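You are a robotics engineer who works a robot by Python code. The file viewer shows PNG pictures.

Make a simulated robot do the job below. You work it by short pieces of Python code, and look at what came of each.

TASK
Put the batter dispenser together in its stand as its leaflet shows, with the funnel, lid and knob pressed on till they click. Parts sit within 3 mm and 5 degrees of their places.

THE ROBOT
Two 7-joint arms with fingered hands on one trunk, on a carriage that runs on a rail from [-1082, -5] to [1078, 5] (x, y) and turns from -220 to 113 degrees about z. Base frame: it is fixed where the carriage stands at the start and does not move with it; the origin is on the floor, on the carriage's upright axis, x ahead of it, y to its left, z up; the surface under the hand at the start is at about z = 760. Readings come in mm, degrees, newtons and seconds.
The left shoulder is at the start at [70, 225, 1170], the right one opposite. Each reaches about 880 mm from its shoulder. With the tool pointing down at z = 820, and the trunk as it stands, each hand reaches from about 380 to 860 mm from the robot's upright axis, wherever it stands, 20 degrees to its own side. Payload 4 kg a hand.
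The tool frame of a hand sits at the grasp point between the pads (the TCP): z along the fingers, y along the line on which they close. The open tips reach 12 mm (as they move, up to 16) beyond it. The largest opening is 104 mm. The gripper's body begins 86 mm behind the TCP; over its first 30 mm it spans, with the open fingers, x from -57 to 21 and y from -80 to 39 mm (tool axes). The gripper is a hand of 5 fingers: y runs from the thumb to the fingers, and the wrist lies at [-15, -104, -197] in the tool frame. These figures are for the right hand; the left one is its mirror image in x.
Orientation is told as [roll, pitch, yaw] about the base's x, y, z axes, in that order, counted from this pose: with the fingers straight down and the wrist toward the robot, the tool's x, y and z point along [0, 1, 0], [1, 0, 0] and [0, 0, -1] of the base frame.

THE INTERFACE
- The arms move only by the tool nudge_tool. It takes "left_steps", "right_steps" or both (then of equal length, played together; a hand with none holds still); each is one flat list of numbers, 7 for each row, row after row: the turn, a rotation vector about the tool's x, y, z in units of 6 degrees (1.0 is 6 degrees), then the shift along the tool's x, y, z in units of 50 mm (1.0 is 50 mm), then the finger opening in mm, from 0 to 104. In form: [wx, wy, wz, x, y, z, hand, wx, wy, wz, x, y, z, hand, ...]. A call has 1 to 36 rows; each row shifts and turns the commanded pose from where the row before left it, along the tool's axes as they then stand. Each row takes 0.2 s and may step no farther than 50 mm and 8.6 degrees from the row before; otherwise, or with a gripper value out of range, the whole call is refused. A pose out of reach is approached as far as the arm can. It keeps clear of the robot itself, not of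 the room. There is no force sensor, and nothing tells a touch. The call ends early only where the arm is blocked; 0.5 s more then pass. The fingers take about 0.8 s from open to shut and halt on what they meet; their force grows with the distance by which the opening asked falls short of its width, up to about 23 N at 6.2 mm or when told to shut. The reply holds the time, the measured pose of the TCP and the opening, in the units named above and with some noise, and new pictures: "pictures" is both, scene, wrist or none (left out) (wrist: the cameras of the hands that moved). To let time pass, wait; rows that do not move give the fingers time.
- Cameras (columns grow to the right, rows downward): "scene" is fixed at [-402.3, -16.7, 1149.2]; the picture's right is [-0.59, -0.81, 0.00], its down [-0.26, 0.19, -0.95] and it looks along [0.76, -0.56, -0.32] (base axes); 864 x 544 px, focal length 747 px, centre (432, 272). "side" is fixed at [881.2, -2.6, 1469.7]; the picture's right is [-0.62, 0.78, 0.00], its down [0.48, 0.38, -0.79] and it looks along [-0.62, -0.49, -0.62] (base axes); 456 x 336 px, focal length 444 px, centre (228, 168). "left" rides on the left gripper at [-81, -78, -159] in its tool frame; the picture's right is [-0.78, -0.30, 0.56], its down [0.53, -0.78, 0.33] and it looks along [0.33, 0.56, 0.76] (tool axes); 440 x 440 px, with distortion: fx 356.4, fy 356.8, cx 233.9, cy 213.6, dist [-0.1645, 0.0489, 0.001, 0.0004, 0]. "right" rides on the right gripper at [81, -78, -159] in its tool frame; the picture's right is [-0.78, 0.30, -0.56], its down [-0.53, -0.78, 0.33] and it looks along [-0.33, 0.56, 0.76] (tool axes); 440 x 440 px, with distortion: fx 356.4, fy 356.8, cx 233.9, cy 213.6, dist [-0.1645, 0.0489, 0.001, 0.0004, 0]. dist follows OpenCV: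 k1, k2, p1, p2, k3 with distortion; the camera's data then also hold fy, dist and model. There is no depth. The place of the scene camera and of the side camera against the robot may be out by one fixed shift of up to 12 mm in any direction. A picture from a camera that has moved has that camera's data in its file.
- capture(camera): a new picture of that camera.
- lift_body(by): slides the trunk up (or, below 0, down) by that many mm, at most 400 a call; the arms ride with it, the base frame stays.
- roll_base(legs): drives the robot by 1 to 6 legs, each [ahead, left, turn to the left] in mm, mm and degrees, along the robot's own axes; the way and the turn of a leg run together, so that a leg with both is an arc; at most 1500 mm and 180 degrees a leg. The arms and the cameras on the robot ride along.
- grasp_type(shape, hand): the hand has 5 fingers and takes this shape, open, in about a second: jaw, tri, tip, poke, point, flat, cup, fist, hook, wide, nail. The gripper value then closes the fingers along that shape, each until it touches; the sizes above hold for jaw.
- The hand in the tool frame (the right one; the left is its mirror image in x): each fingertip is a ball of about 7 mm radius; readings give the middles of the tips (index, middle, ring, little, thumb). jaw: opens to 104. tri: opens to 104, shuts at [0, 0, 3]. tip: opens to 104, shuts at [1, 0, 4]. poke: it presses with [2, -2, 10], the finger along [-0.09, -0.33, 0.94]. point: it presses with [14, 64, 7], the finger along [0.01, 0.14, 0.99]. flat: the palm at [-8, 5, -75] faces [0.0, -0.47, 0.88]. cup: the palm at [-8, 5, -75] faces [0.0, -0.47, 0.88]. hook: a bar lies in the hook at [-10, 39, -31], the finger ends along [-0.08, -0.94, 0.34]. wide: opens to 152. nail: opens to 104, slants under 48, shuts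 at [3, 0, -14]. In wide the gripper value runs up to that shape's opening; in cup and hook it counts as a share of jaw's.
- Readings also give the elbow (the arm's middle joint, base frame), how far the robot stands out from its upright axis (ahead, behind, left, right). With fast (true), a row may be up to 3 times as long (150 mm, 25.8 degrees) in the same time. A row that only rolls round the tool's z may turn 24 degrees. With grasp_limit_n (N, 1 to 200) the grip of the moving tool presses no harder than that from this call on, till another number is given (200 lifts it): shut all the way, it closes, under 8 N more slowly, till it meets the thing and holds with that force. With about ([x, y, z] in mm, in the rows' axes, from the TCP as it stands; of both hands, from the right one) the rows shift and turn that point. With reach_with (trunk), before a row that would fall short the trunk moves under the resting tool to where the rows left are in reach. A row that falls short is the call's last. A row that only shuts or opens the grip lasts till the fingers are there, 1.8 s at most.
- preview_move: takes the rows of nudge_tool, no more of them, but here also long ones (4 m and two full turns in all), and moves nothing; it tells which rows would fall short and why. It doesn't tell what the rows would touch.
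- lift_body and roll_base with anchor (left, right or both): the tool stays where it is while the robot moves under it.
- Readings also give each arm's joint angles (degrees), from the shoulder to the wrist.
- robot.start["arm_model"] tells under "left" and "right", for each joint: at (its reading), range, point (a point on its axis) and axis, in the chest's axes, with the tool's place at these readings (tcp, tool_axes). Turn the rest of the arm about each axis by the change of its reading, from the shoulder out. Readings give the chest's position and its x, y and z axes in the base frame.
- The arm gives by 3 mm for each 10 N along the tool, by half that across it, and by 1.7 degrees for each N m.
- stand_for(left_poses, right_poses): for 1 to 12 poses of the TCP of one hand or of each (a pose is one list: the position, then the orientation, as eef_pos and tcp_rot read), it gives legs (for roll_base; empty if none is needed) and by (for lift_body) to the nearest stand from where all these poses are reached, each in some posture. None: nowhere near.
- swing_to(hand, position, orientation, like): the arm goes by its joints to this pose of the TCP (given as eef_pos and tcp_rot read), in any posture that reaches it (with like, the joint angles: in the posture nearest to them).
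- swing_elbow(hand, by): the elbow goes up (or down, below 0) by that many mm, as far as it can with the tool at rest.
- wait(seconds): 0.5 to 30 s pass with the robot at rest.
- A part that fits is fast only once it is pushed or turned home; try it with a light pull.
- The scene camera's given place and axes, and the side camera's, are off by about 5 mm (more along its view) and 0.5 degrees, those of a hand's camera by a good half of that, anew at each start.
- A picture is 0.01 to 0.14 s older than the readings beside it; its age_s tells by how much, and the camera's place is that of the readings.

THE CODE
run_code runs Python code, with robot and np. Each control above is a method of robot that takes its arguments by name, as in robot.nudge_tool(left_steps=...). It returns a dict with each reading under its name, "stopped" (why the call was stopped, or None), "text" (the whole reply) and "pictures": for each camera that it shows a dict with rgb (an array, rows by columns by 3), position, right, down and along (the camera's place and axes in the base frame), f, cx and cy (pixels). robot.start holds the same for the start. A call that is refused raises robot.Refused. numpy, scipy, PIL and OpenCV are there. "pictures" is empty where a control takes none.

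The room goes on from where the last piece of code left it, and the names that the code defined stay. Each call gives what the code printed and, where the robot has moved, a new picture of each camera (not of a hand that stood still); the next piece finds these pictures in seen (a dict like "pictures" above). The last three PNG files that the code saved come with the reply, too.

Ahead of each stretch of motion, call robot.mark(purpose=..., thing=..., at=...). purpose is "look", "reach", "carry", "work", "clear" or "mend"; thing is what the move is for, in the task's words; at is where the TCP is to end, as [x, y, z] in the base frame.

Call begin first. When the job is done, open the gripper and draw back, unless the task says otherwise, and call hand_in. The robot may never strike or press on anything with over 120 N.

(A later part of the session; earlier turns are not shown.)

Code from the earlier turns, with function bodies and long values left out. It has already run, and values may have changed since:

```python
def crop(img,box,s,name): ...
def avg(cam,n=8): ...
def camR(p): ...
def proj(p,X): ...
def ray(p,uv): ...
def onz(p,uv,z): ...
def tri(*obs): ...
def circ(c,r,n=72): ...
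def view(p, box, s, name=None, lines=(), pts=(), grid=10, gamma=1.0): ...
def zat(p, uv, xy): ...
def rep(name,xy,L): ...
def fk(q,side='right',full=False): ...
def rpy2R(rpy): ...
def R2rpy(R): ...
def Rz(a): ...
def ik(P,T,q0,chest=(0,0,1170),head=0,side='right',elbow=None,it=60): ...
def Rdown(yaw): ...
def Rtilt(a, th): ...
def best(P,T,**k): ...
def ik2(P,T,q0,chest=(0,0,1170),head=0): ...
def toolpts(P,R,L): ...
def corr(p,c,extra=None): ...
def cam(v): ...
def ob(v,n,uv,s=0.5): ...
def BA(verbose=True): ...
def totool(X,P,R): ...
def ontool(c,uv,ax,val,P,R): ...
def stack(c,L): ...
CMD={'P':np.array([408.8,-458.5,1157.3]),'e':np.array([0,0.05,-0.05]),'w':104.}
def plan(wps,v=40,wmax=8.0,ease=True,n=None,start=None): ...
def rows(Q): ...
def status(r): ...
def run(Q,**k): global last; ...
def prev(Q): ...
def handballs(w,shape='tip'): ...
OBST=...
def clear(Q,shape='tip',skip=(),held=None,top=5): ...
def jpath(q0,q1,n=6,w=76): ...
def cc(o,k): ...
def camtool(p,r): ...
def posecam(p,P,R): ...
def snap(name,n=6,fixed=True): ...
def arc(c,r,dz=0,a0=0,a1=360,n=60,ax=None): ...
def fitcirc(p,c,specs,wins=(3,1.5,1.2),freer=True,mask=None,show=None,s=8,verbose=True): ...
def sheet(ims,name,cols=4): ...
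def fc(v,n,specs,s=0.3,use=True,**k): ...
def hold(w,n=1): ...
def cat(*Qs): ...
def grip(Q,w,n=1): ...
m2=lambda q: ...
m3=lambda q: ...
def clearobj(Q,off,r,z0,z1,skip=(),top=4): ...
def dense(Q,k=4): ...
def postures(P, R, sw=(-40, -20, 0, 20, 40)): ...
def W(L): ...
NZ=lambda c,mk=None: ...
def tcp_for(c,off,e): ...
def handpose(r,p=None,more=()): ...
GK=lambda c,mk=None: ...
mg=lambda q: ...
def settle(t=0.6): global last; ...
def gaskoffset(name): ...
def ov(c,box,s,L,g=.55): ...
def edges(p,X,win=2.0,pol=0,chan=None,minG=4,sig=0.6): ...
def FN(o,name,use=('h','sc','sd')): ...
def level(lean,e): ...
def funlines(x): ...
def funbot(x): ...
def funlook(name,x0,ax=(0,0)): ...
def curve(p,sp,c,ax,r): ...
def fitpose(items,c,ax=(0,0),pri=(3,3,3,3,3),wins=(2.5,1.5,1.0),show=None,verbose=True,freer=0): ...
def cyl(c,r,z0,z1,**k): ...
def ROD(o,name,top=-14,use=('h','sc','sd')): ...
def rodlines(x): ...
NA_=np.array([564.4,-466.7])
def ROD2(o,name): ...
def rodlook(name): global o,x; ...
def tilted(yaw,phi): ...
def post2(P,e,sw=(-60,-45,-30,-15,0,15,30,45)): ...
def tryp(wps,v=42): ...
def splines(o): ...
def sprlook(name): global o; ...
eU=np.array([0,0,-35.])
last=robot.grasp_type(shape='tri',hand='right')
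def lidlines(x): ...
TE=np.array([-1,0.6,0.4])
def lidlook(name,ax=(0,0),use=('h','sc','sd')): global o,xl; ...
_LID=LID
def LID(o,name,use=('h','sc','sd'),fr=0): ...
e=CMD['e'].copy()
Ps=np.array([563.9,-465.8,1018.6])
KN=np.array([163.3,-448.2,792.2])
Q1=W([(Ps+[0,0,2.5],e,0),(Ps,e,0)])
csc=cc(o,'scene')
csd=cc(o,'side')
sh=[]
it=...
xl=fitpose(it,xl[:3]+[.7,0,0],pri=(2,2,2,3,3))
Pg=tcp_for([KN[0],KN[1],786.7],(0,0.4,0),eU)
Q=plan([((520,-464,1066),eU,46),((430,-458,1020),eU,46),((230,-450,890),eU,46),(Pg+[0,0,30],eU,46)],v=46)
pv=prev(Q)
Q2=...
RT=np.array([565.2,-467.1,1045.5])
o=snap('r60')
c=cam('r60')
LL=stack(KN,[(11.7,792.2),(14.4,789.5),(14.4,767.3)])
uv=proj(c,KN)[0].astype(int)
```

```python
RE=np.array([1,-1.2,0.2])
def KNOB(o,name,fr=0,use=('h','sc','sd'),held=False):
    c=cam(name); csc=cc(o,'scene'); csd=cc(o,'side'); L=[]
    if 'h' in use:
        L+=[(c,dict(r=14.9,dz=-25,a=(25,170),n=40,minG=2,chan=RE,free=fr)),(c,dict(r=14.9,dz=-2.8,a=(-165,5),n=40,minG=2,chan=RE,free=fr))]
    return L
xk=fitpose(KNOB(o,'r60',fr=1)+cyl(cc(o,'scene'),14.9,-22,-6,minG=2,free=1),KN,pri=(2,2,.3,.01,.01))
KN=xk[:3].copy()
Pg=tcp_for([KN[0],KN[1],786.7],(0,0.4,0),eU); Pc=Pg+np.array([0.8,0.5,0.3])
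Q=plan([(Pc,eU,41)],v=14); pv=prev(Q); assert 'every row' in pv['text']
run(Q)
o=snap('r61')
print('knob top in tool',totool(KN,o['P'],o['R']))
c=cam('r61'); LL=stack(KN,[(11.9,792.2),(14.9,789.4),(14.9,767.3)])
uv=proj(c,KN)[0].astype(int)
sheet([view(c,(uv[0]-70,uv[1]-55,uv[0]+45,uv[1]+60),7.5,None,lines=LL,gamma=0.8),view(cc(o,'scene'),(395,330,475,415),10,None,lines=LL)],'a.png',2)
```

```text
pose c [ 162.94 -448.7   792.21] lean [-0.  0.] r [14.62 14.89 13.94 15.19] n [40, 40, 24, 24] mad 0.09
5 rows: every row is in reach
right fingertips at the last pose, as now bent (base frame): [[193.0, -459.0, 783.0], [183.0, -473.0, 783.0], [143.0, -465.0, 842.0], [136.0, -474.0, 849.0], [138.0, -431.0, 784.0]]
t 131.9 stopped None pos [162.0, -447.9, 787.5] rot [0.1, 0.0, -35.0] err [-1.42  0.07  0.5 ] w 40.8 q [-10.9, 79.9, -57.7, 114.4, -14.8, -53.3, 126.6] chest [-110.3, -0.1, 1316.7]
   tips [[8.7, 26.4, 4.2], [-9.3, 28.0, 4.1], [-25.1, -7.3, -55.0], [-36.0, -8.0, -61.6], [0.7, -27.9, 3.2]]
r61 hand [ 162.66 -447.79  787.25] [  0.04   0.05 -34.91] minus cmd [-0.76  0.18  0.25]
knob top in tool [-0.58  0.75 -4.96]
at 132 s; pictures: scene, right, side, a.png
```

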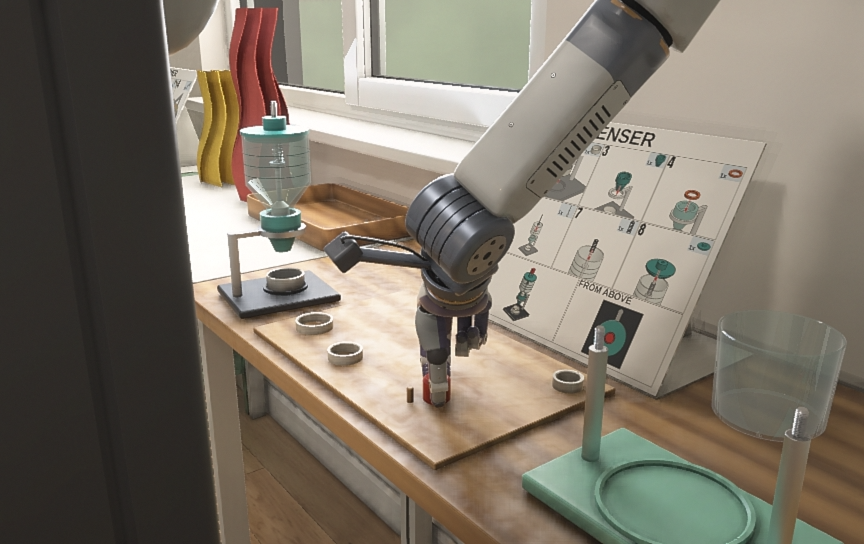

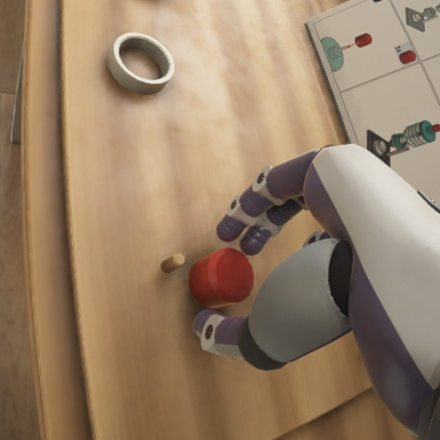

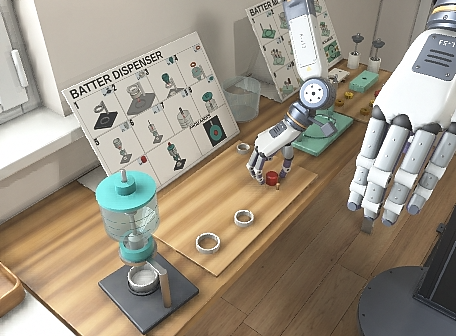

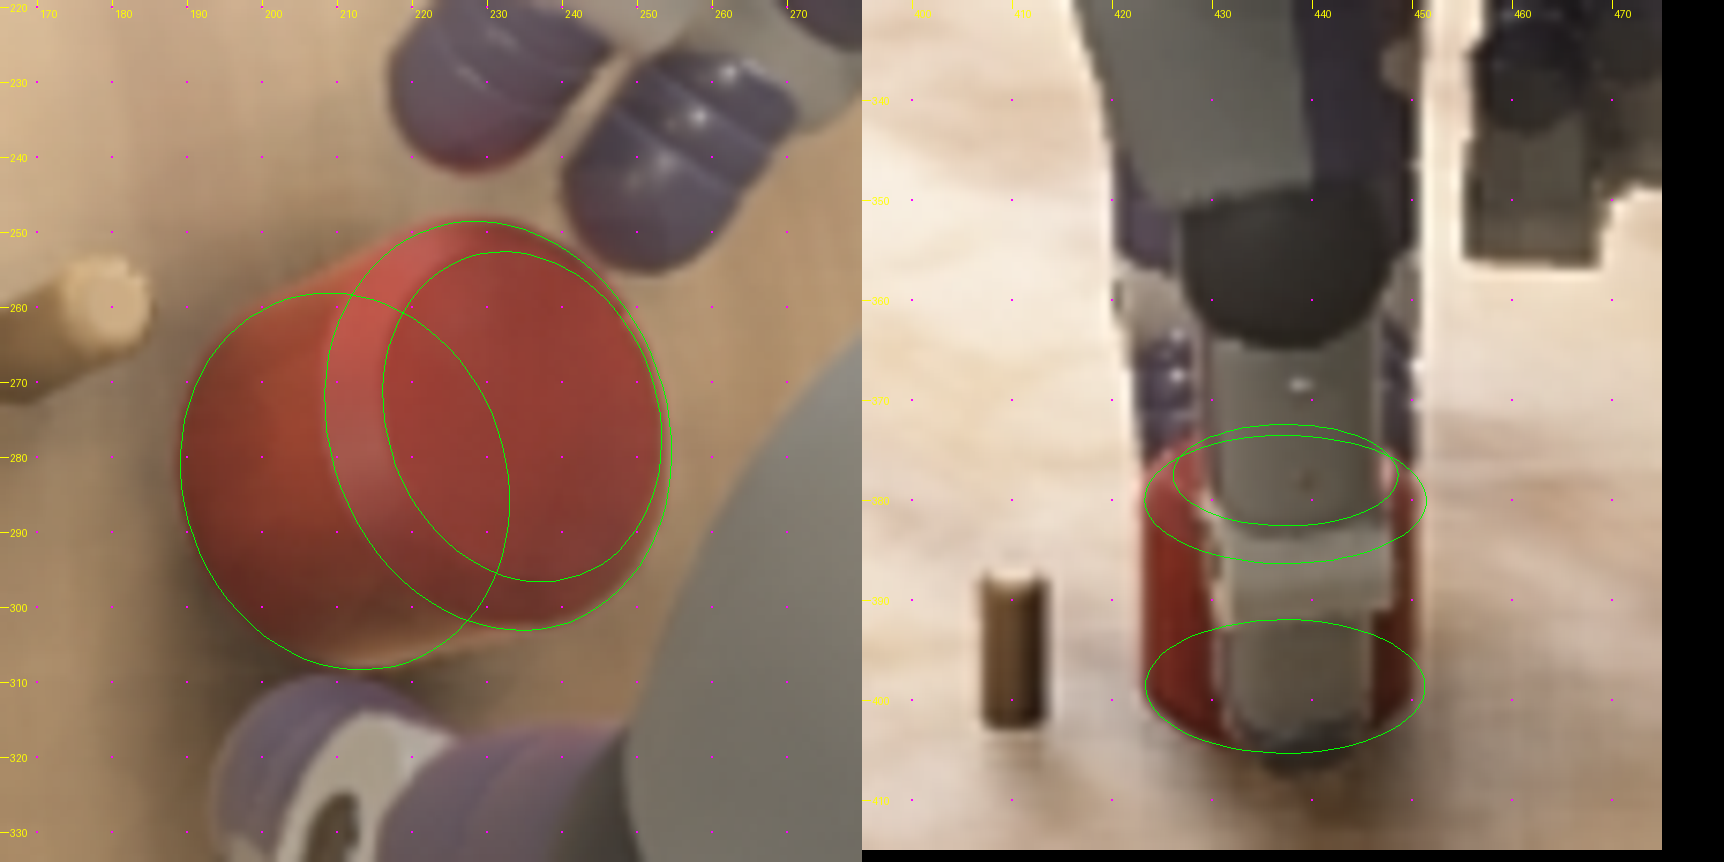

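```python
run(hold(0,2),grasp_limit_n=20)
o=snap('r62',fixed=False)
print(last['right_width'])
assert 18<last['right_width']<32
OBST.pop('knob',None)
koff=np.array([-0.2,0.6,-5.0])
Pt=tcp_for(RT+[0,0,25+7],koff,eU)+np.array([-0.3,0.2,0.8]); print(Pt)
P0=CMD['P'].copy()
Q=plan([(P0+[0,0,28],eU,0),((250,-452,890),eU,0),((440,-460,1035),eU,0),(Pt+[-40,2,10],eU,0),(Pt,eU,0)],v=45)
pv=prev(Q); clear(dense(Q),'tri',held=26); clearobj(dense(Q)[2:],koff,15,-25,0,skip=('table',)); print(np.round(Q,1))
assert 'every row' in pv['text']
robot.mark(purpose='carry',thing='knob',at=[float(Pt[0]),float(Pt[1]),1052.0])
run(Q)
o=snap('r63')
def knoblines(x):
    ax=np.radians(x[3:5]); return [arc(x[:3],r_,dz,ax=ax,n=60) for r_,dz in [(11.9,0),(14.8,-2.8),(14.8,-25)]]
def kview(x,name,f='b.png'):
    LL=knoblines(x)+[(l,(255,255,0)) for l in stack(RT,[(4,1045.5),(16,1023.2)])]
    c=cam(name); u2=proj(cc(o,'scene'),x[:3])[0].astype(int); u3=proj(cc(o,'side'),x[:3])[0].astype(int)
    sheet([view(c,(170,230,270,330),6.4,None,lines=LL,gamma=0.8),view(cc(o,'scene'),(u2[0]-30,u2[1]-10,u2[0]+30,u2[1]+50),10.6,None,lines=LL),view(cc(o,'side'),(u3[0]-24,u3[1]-14,u3[0]+24,u3[1]+34),13.3,None,lines=LL)],f,3)
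xk=np.r_[o['P']+o['R']@koff,0,0]; print(xk); kview(xk,'r63')
```

```text
t 133.2 stopped None pos [161.8, -448.0, 787.7] rot [0.1, 0.0, -35.0] err [-1.62 -0.03  0.7 ] w 21.5 q [-10.9, 79.9, -57.7, 114.5, -14.8, -53.4, 126.7] chest [-110.4, -0.0, 1316.7]
   tips [[8.5, 17.7, 4.3], [-8.6, 16.8, 3.8], [-25.1, -7.5, -57.7], [-36.6, -8.0, -64.4], [-1.3, -19.7, 2.6]]
r62 hand [ 162.54 -447.63  787.48] [  0.08   0.05 -34.96] minus cmd [-0.87  0.33  0.48]
21.5
[ 564.52 -466.39 1073.3 ]
14 rows: every row is in reach
right fingertips at the last pose, as now bent (base frame): [[585.0, -470.0, 1068.0], [574.0, -484.0, 1069.0], [545.0, -484.0, 1131.0], [538.0, -492.0, 1137.0], [548.0, -456.0, 1070.0]]
clear [('table', (17.3, 0)), ('rod', (18.1, 54)), ('pin', (19.3, 0)), ('boss', (37.0, 55)), ('funnel', (46.8, 41))]
load clear [('rod', (7.3, 53)), ('pin', (9.5, 1)), ('boss', (30.3, 53)), ('funnel', (44.6, 40))]
[[ 163.4 -448.   802.2    0.     0.   -35.     0. ]
 [ 170.  -448.3  833.1    0.     0.   -35.     0. ]
 [ 203.4 -449.9  860.2    0.     0.   -35.     0. ]
 [ 240.3 -451.6  882.8    0.     0.   -35.     0. ]
 [ 274.2 -453.   909.8    0.     0.   -35.     0. ]
 [ 307.7 -454.4  937.1    0.     0.   -35.     0. ]
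 [ 341.6 -455.8  964.1    0.     0.   -35.     0. ]
 [ 376.  -457.2  990.4    0.     0.   -35.     0. ]
 [ 411.1 -458.7 1015.7    0.     0.   -35.     0. ]
 [ 447.  -460.3 1039.8    0.     0.   -35.     0. ]
 [ 481.5 -462.1 1065.9    0.     0.   -35.     0. ]
 [ 520.7 -464.2 1083.1    0.     0.   -35.     0. ]
 [ 550.4 -465.7 1078.9    0.     0.   -35.     0. ]
 [ 564.5 -466.4 1073.3    0.     0.   -35.     0. ]]
t 136.5 stopped None pos [562.6, -465.4, 1073.7] rot [0.0, -0.1, -35.0] err [-1.92  0.99  0.4 ] w 20.6 q [55.6, 48.6, -40.0, 75.5, 34.9, -79.5, 47.2] chest [-110.3, -0.2, 1317.4]
   tips [[8.7, 17.2, 4.1], [-9.0, 16.9, 3.4], [-24.7, -3.4, -65.7], [-37.1, -5.8, -71.0], [-0.4, -19.2, 1.8]]
r63 hand [ 562.9  -465.16 1073.4 ] [ -0.06  -0.04 -34.96] minus cmd [-1.62  1.23  0.1 ]
[ 563.28 -465.66 1078.4     0.      0.  ]
at 136 s; pictures: scene, right, side, b.png
```

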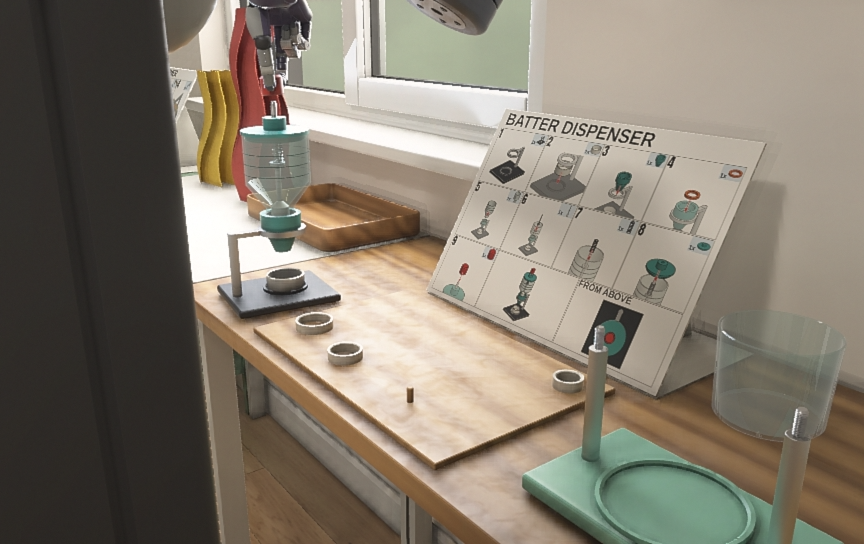

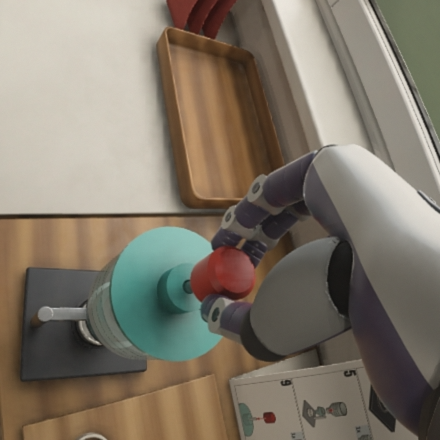

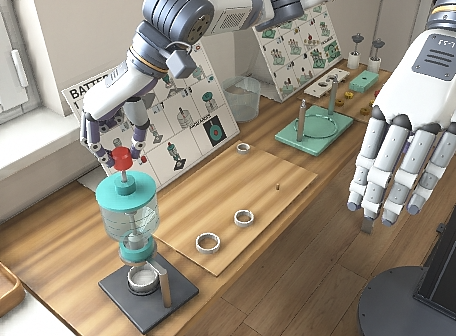

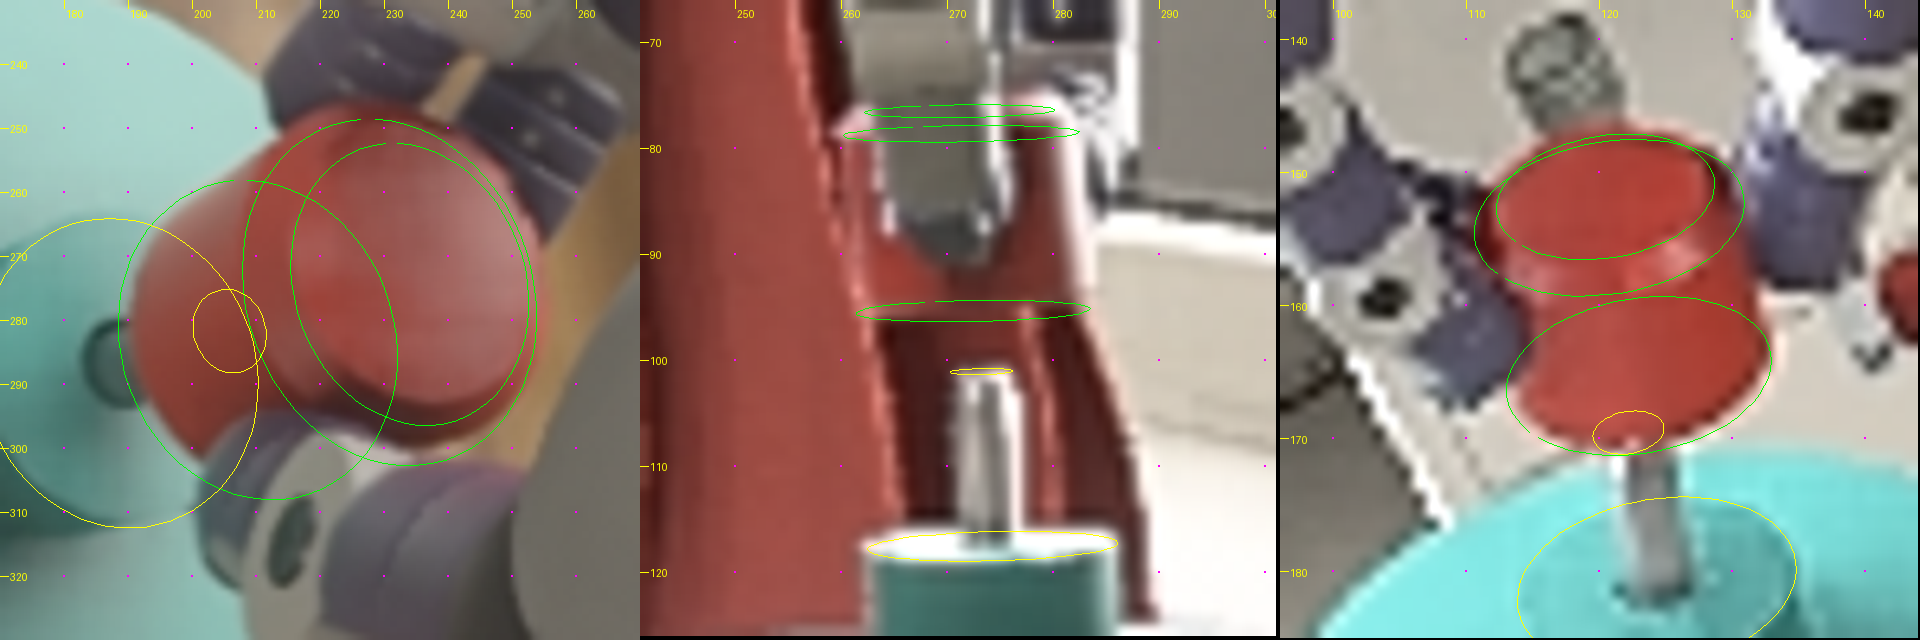

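```python
def KNOB(o,name,fr=0,use=('h','sc','sd')):
    c=cam(name); csc=cc(o,'scene'); csd=cc(o,'side'); L=[]
    if 'h' in use:
        L+=[(c,dict(r=14.8,dz=-25,a=(15,140),n=40,minG=2,chan=RE,pol=-1,free=fr)),(c,dict(r=14.8,dz=-2.8,a=(-175,5),n=50,minG=1.5,chan=RE,pol=-1,free=fr))]
        L+=[l for l in cyl(c,14.8,-23,-8,minG=2,chan=RE,free=fr)]
    if 'sd' in use:
        L+=[(csd,dict(r=14.8,dz=-25,a=(-10,140),n=24,minG=3,chan=RE,pol=-1,ws=.7,free=fr)),(csd,dict(r=11.9,dz=0,a=(195,275),n=14,minG=3,chan=RE,pol=-1,ws=.7,free=fr))]
    if 'sc' in use:
        L+=cyl(csc,14.8,-23,-5,minG=3,ws=.5,free=fr)[:0]
    return L
sh=[]
xk=fitpose(KNOB(o,'r63'),xk[:3]+[0.8,-0.3,1],pri=(2,2,2,3,3),show=sh)
a=np.radians(xk[3:5]); print('bottom',xk[:3]-25*np.array([np.sin(a[0]),np.sin(a[1]),1]),'in hand',totool(xk[:3],o['P'],o['R']))
fitpose(KNOB(o,'r63',fr=1),xk[:3],ax=xk[3:5],pri=(2,2,2,3,3))
sheet(sh,'a.png',3); kview(xk,'r63')
# where the hand camera sees the lid now
c=cam('r63')
fitpose([(c,dict(r=47,dz=-17,a=(45,150),n=60,minG=2,pol=-1,chan=np.array([0,.5,.5]),ws=.7)),(c,dict(r=47,dz=-17,a=(-45,22),n=40,minG=2,pol=-1,chan=TE)),(c,dict(r=47,dz=-17,a=(165,190),n=16,minG=2,pol=-1,chan=TE))],xl[:3],pri=(2,2,.02,.02,.02));
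```

```text
pose c [ 565.02 -465.63 1079.88] lean [4.52 1.52] r  n [40, 47, 5, 24, 21, 14] mad 0.13
bottom [ 563.05 -466.29 1054.88] in hand [ 0.82  2.01 -6.48]
  pose c [ 564.95 -465.37 1079.85] lean [4.4 3.3] r [15.08 14.81 14.93 14.98 15.27 11.17] n [40, 47, 6, 24, 22, 14] mad 0.11
  pose c [ 566.   -467.14 1023.35] lean [0. 0.] r  n [58, 40, 16] mad 0.09
at 136 s; pictures: a.png, b.png
```

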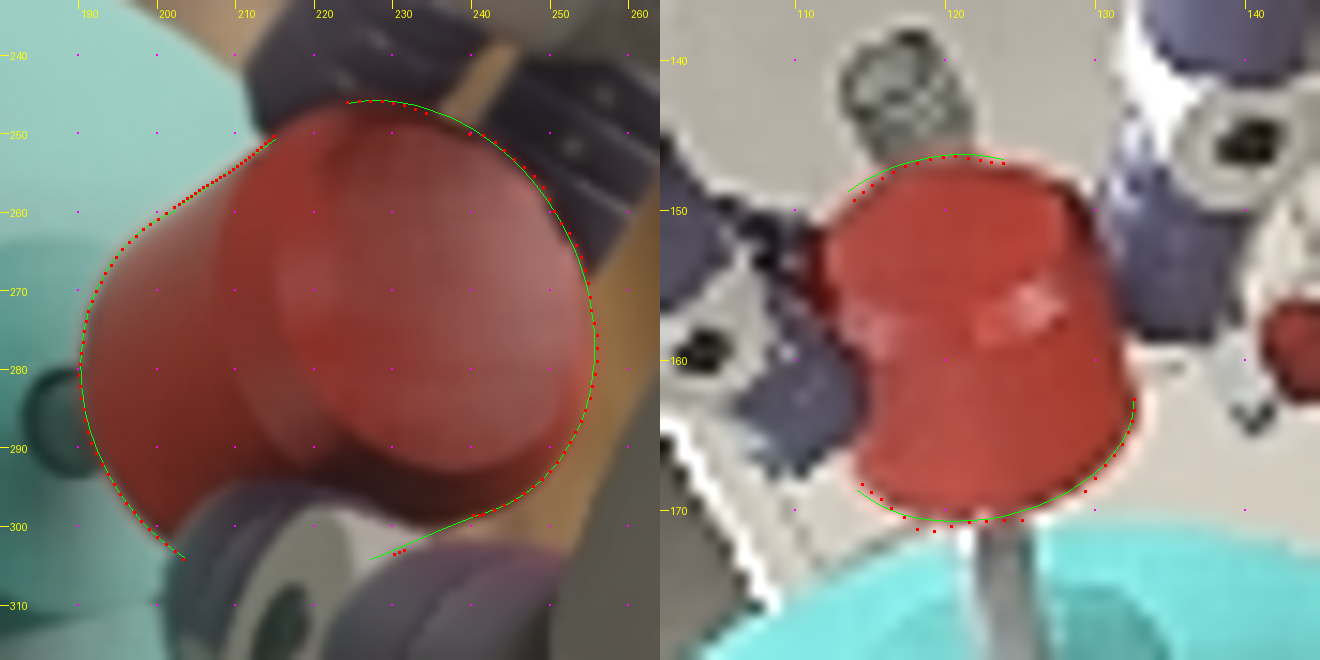

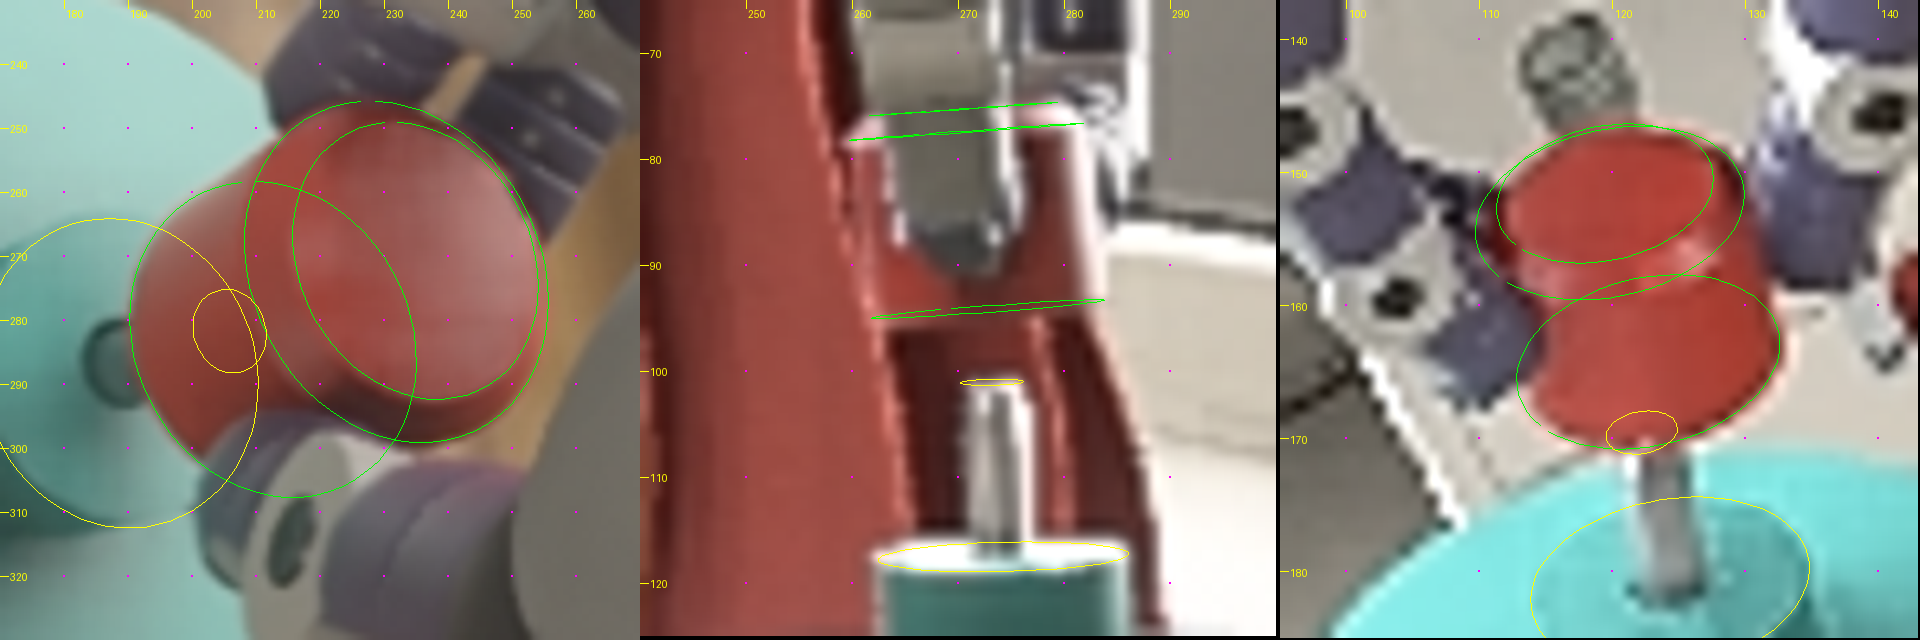

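```python
KR=[14.8,14.8,11.9,14.8]
def KN2(name,fr=0,sc=None):
    c=cam(name); L=[]
    L+=[(c,dict(r=KR[0],dz=-25,a=(15,135),n=40,minG=2,chan=RE,pol=-1,free=fr)),(c,dict(r=KR[1],dz=-3,a=(-170,5),n=50,minG=1.5,chan=RE,pol=-1,free=fr))]
    L+=[(c,dict(r=KR[2],dz=0,a=(20,215),n=40,minG=1.2,free=fr,ws=.7))]
    L+=[l for l in cyl(c,KR[3],-23,-8,minG=2,chan=RE,free=fr)][1:]
    return L
sh=[]
x61=fitpose(KN2('r61',fr=1),KN,pri=(2,2,.01,.01,.01),show=sh); x60=fitpose(KN2('r60',fr=1),KN,pri=(2,2,.01,.01,.01),show=sh)
KR=list((x61[5:]+x60[5:])/2); print(KR)
fitpose(KN2('r61'),KN,pri=(2,2,2,4,4))
xk2=fitpose(KN2('r63'),xk[:3],ax=xk[3:5],pri=(2,2,2,4,4),show=sh)
xk3=fitpose(KN2('r63')+KNOB(o,'r63',use=('sd',)),xk[:3],ax=xk[3:5],pri=(2,2,2,4,4))
for x_ in (xk2,xk3):
    a=np.radians(x_[3:5]); print('bottom',x_[:3]-25*np.array([np.sin(a[0]),np.sin(a[1]),1]),'in hand',totool(x_[:3],o['P'],o['R']))
sheet(sh,'a.png',3); kview(xk3,'r63')
```

```text
pose c [ 163.21 -448.48  792.21] lean [-0. -0.] r [14.88 14.83 11.93 15.15] n [40, 50, 37, 24] mad 0.11
  pose c [ 162.91 -449.06  792.21] lean [-0. -0.] r [14.93 14.77 12.03 14.9 ] n [40, 50, 40, 24] mad 0.10
[np.float64(14.903873556135576), np.float64(14.800947990292222), np.float64(11.977131793630715), np.float64(15.021934153985086)]
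  pose c [ 163.22 -448.63  792.1 ] lean [-0.34 -0.2 ] r  n [40, 50, 37, 24] mad 0.11
  pose c [ 564.86 -465.02 1080.52] lean [4.43 2.84] r  n [40, 48, 35, 24] mad 0.11
  pose c [ 564.92 -465.44 1079.88] lean [4.33 2.67] r  n [40, 48, 35, 24, 21, 14] mad 0.14
bottom [ 562.93 -466.26 1055.52] in hand [ 1.23  1.53 -7.12]
bottom [ 563.04 -466.6  1054.88] in hand [ 0.92  1.82 -6.48]
at 136 s; pictures: a.png, b.png
```

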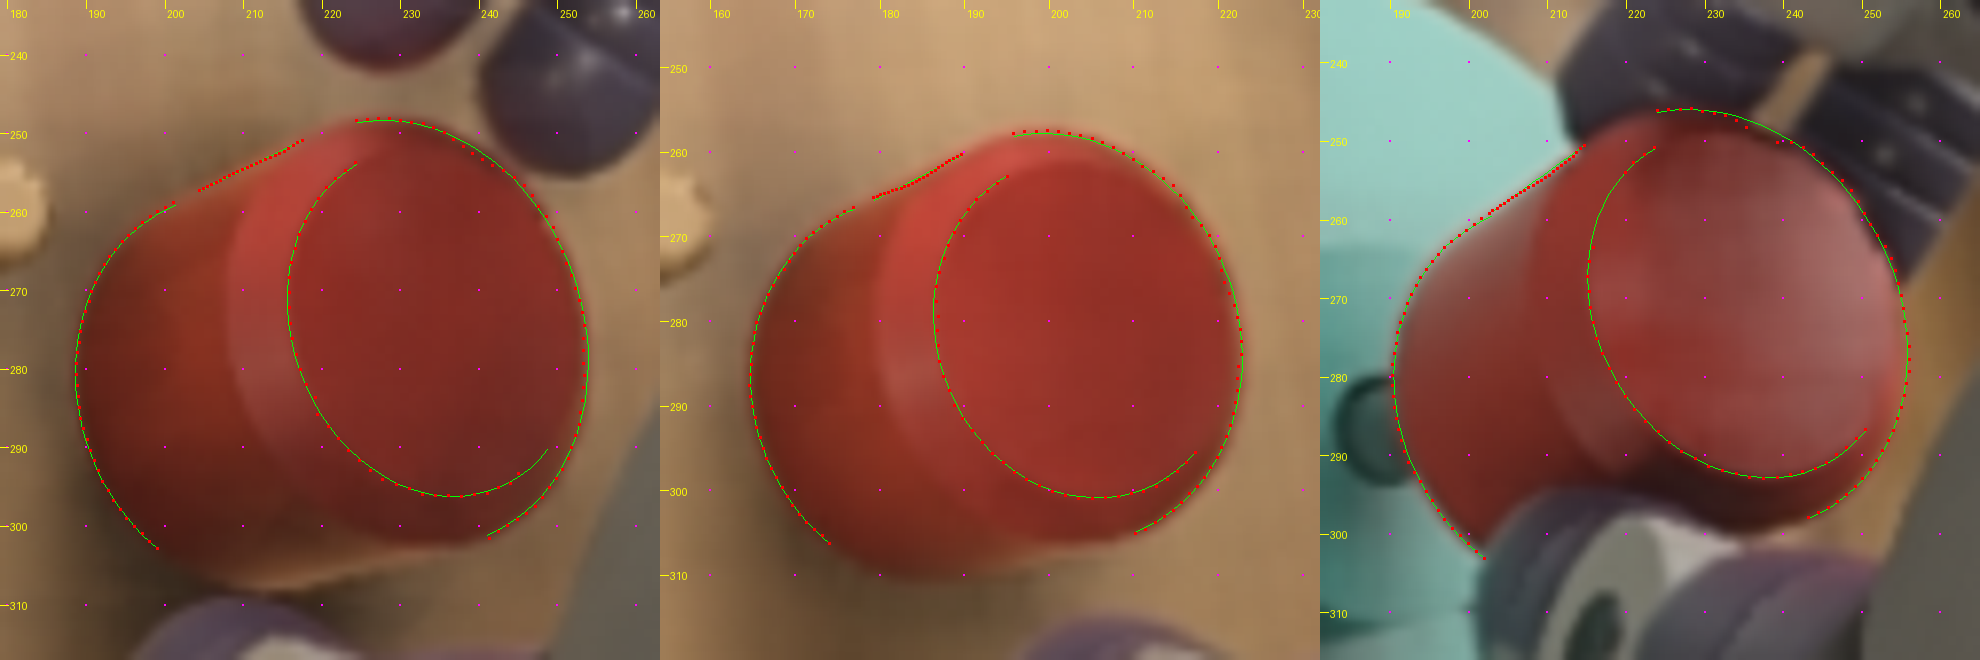

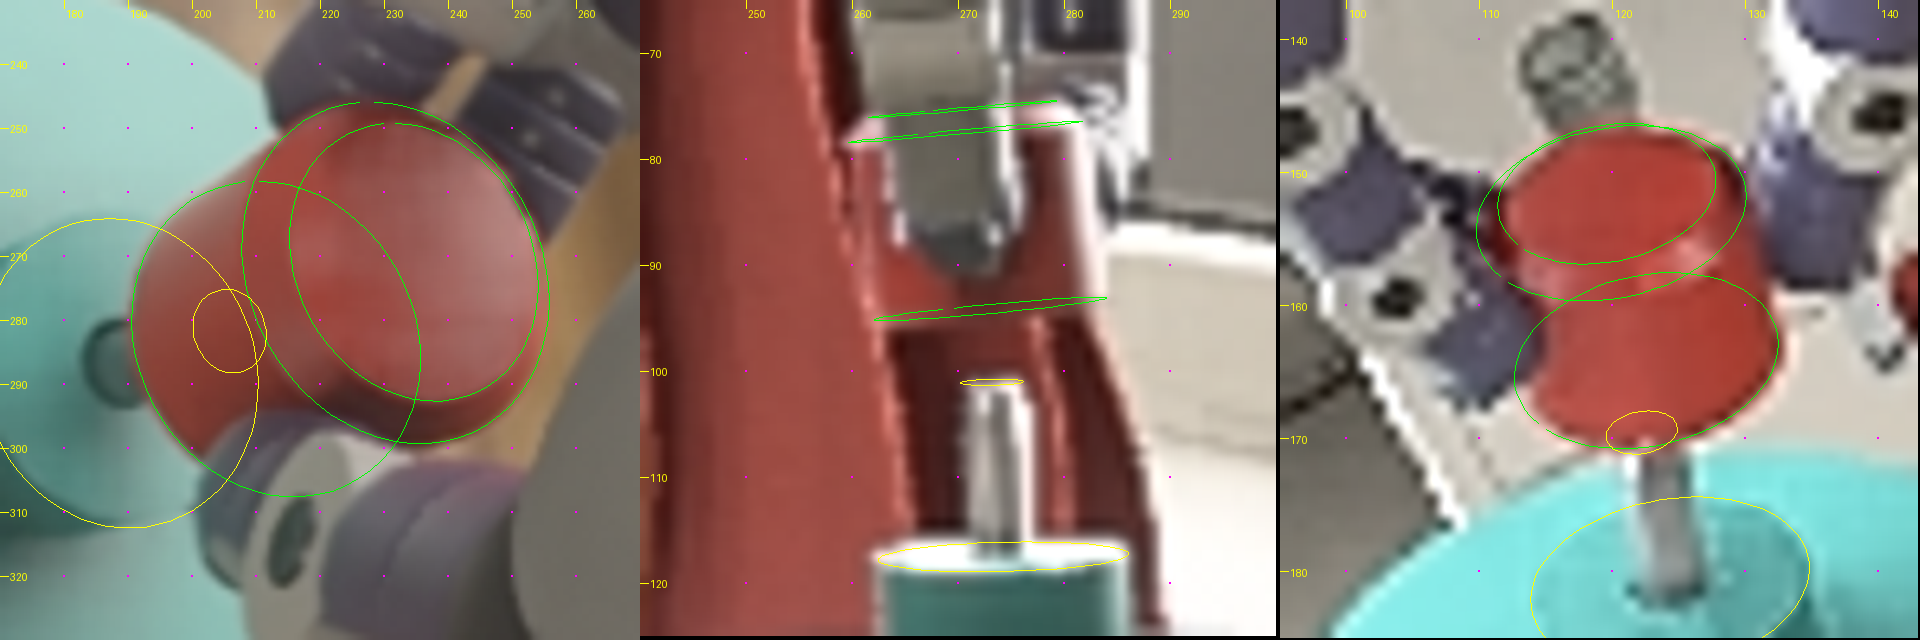

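```python
koff=totool(np.array([565.0,-465.8,1079.3]),o['P'],o['R']); ln=(4.4,2.5)
e=level(ln,CMD['e']); Rm=rpy2R(level(ln,R2rpy(o['R'])))
P=np.array([565.3,-467.1,1074.3])-Rm@koff-np.array([-0.3,0.0,-0.6]); print(P,e)
Q=plan([(P,e,0)],v=3,wmax=2.5); pv=prev(Q); assert 'every row' in pv['text']
run(Q)
def knoblook(name,ax=(0,0)):
    global o,xk
    o=snap(name); sh=[]
    xk=fitpose(KN2(name)+KNOB(o,name,use=('sd',)),o['P']+o['R']@koff,ax=ax,pri=(2,2,1,4,4),show=sh)
    a=np.radians(xk[3:5]); print('bottom',xk[:3]-25*np.array([np.sin(a[0]),np.sin(a[1]),1]),'in hand',totool(xk[:3],o['P'],o['R']))
    c=cam(name)
    fitpose([(c,dict(r=47,dz=-17,a=(45,150),n=60,minG=2,pol=-1,chan=np.array([0,.5,.5]),ws=.7)),(c,dict(r=47,dz=-17,a=(-25,22),n=40,minG=2,pol=-1,chan=TE)),(c,dict(r=47,dz=-17,a=(165,190),n=16,minG=2,pol=-1,chan=TE))],xl[:3],pri=(2,2,.02,.02,.02))
    sheet(sh,'a.png',3); kview(xk,name)
knoblook('r64')
```

```text
[ 563.96 -466.2  1068.89] [  4.57  -2.17 -35.09]
5 rows: every row is in reach
right fingertips at the last pose, as now bent (base frame): [[584.0, -469.0, 1065.0], [573.0, -484.0, 1065.0], [542.0, -488.0, 1132.0], [533.0, -497.0, 1136.0], [549.0, -456.0, 1065.0]]
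t 137.8 stopped None pos [564.1, -467.7, 1069.2] rot [4.4, -2.2, -35.0] err [ 0.14 -1.5   0.31] w 20.6 q [52.2, 50.4, -37.8, 77.6, 35.8, -74.6, 49.5] chest [-110.2, -0.2, 1317.4]
   tips [[8.7, 17.2, 4.1], [-9.0, 16.9, 3.4], [-24.7, -3.4, -65.7], [-37.1, -5.8, -71.0], [-0.4, -19.2, 1.8]]
r64 hand [ 564.7  -467.36 1069.07] [  4.33  -2.16 -34.97] minus cmd [ 0.74 -1.16  0.18]
  pose c [ 566.3  -468.19 1075.16] lean [ 0.08 -0.03] r  n [40, 47, 38, 24, 24, 14] mad 0.18
bottom [ 566.27 -468.18 1050.16] in hand [ 0.7   2.02 -5.99]
  pose c [ 565.85 -467.32 1023.35] lean [0. 0.] r  n [60, 40, 16] mad 0.10
at 138 s; pictures: scene, right, side, a.png, b.png
```

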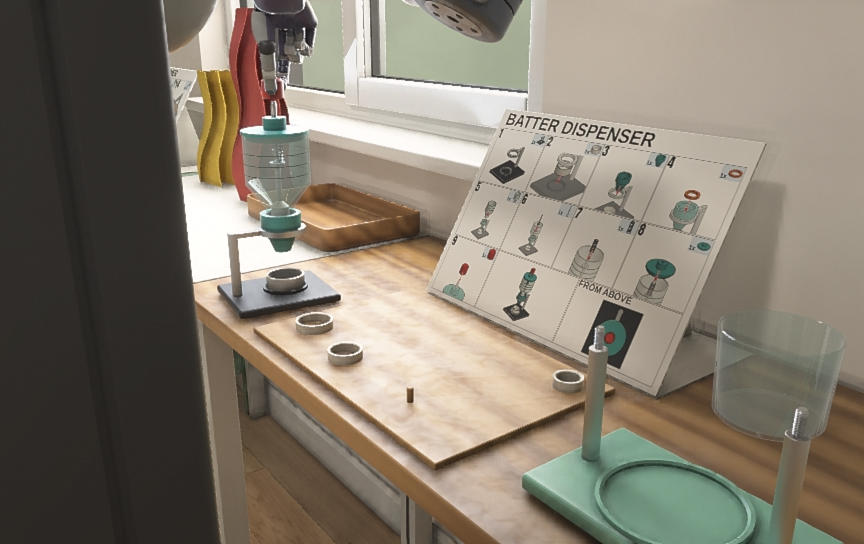

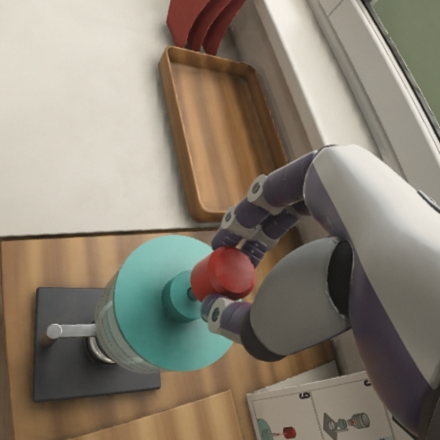

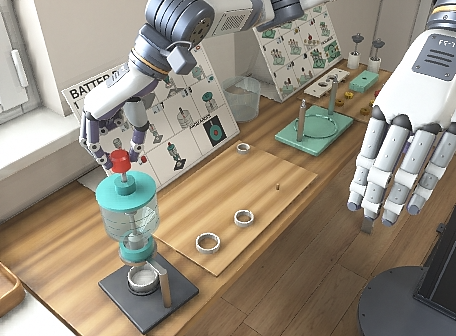

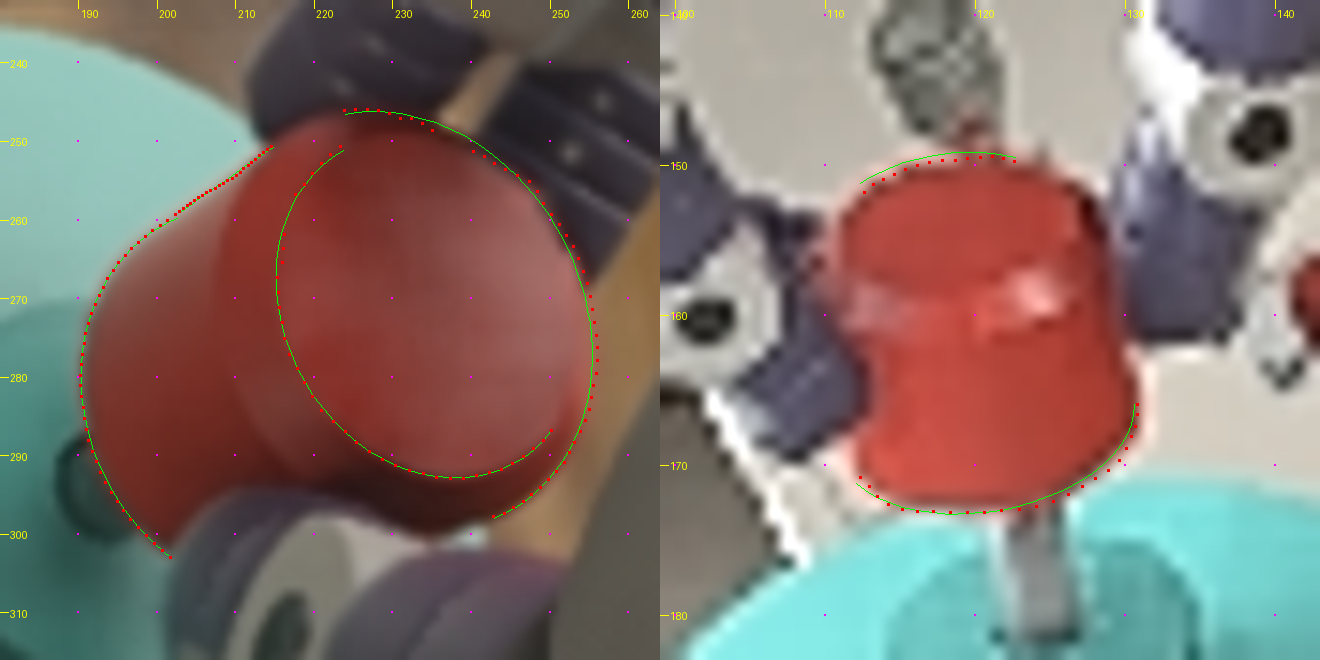

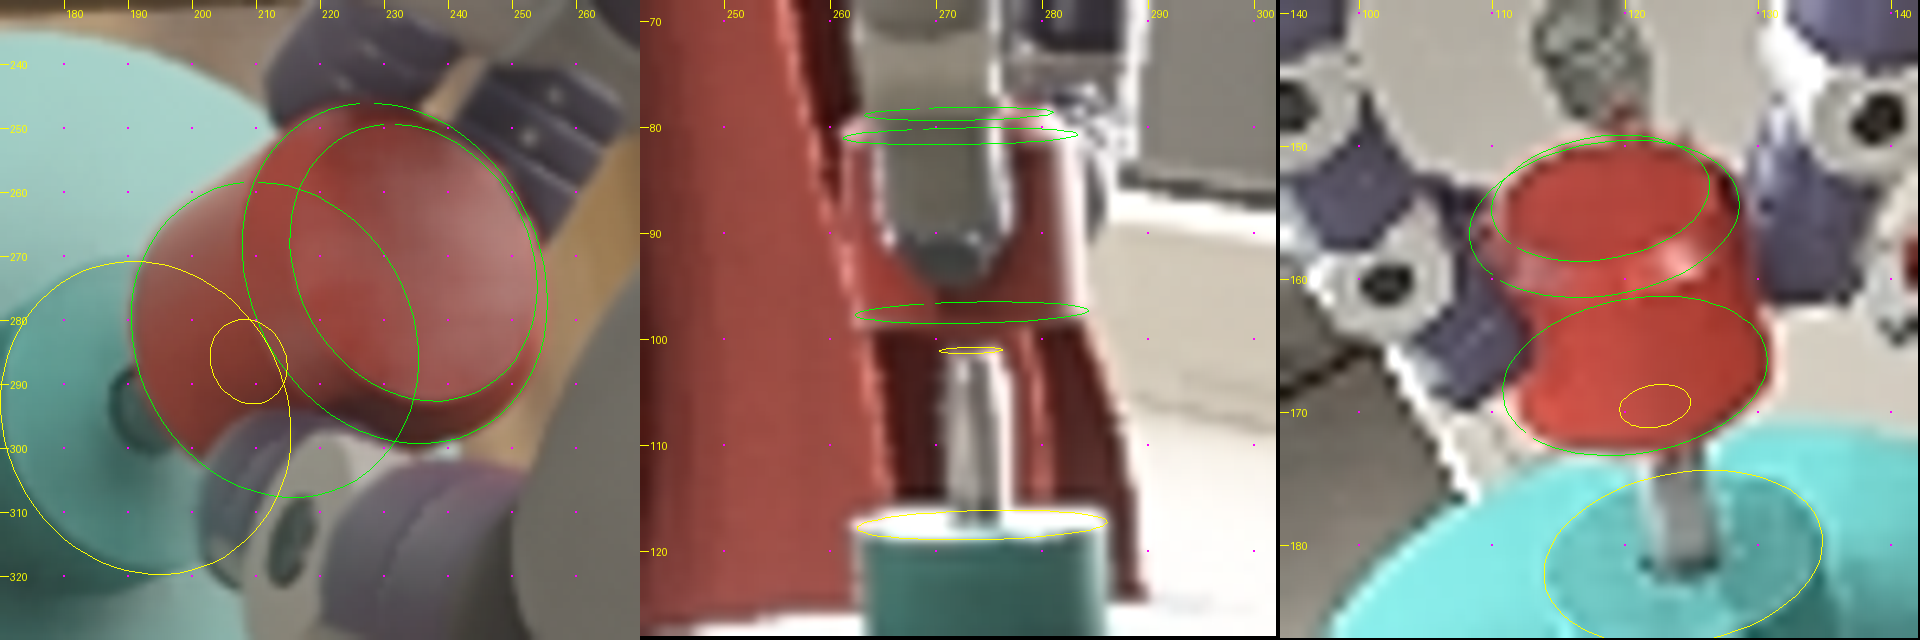

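```python
koff=totool(xk[:3],o['P'],o['R'])
e=CMD['e'].copy(); P0=CMD['P']+np.array([-0.6,0.2,0])
run(W([(P0+[0,0,-1],e,0),(P0+[0,0,-3],e,0),(P0+[0,0,-5.5],e,0),(P0+[0,0,-7.5],e,0)]))
knoblook('r65')
```

```text
t 138.8 stopped None pos [565.1, -466.2, 1061.2] rot [4.4, -2.2, -35.0] err [ 1.74 -0.2  -0.19] w 20.6 q [51.4, 50.3, -37.8, 77.6, 35.5, -73.9, 49.8] chest [-110.3, -0.2, 1317.4]
   tips [[8.7, 17.2, 4.1], [-9.0, 16.9, 3.4], [-24.7, -3.4, -65.7], [-37.1, -5.8, -71.0], [-0.4, -19.2, 1.8]]
r65 hand [ 564.42 -466.16 1061.46] [  4.34  -2.16 -34.93] minus cmd [ 1.07 -0.16  0.06]
  pose c [ 565.94 -466.6  1068.23] lean [ 0.23 -0.01] r  n [40, 47, 35, 24, 24, 14] mad 0.11
bottom [ 565.84 -466.59 1043.23] in hand [ 1.02  1.75 -6.65]
  pose c [ 566.43 -466.54 1023.35] lean [-0.  0.] r  n [60, 40, 16] mad 0.10
at 139 s; pictures: scene, right, side, a.png, b.png
```

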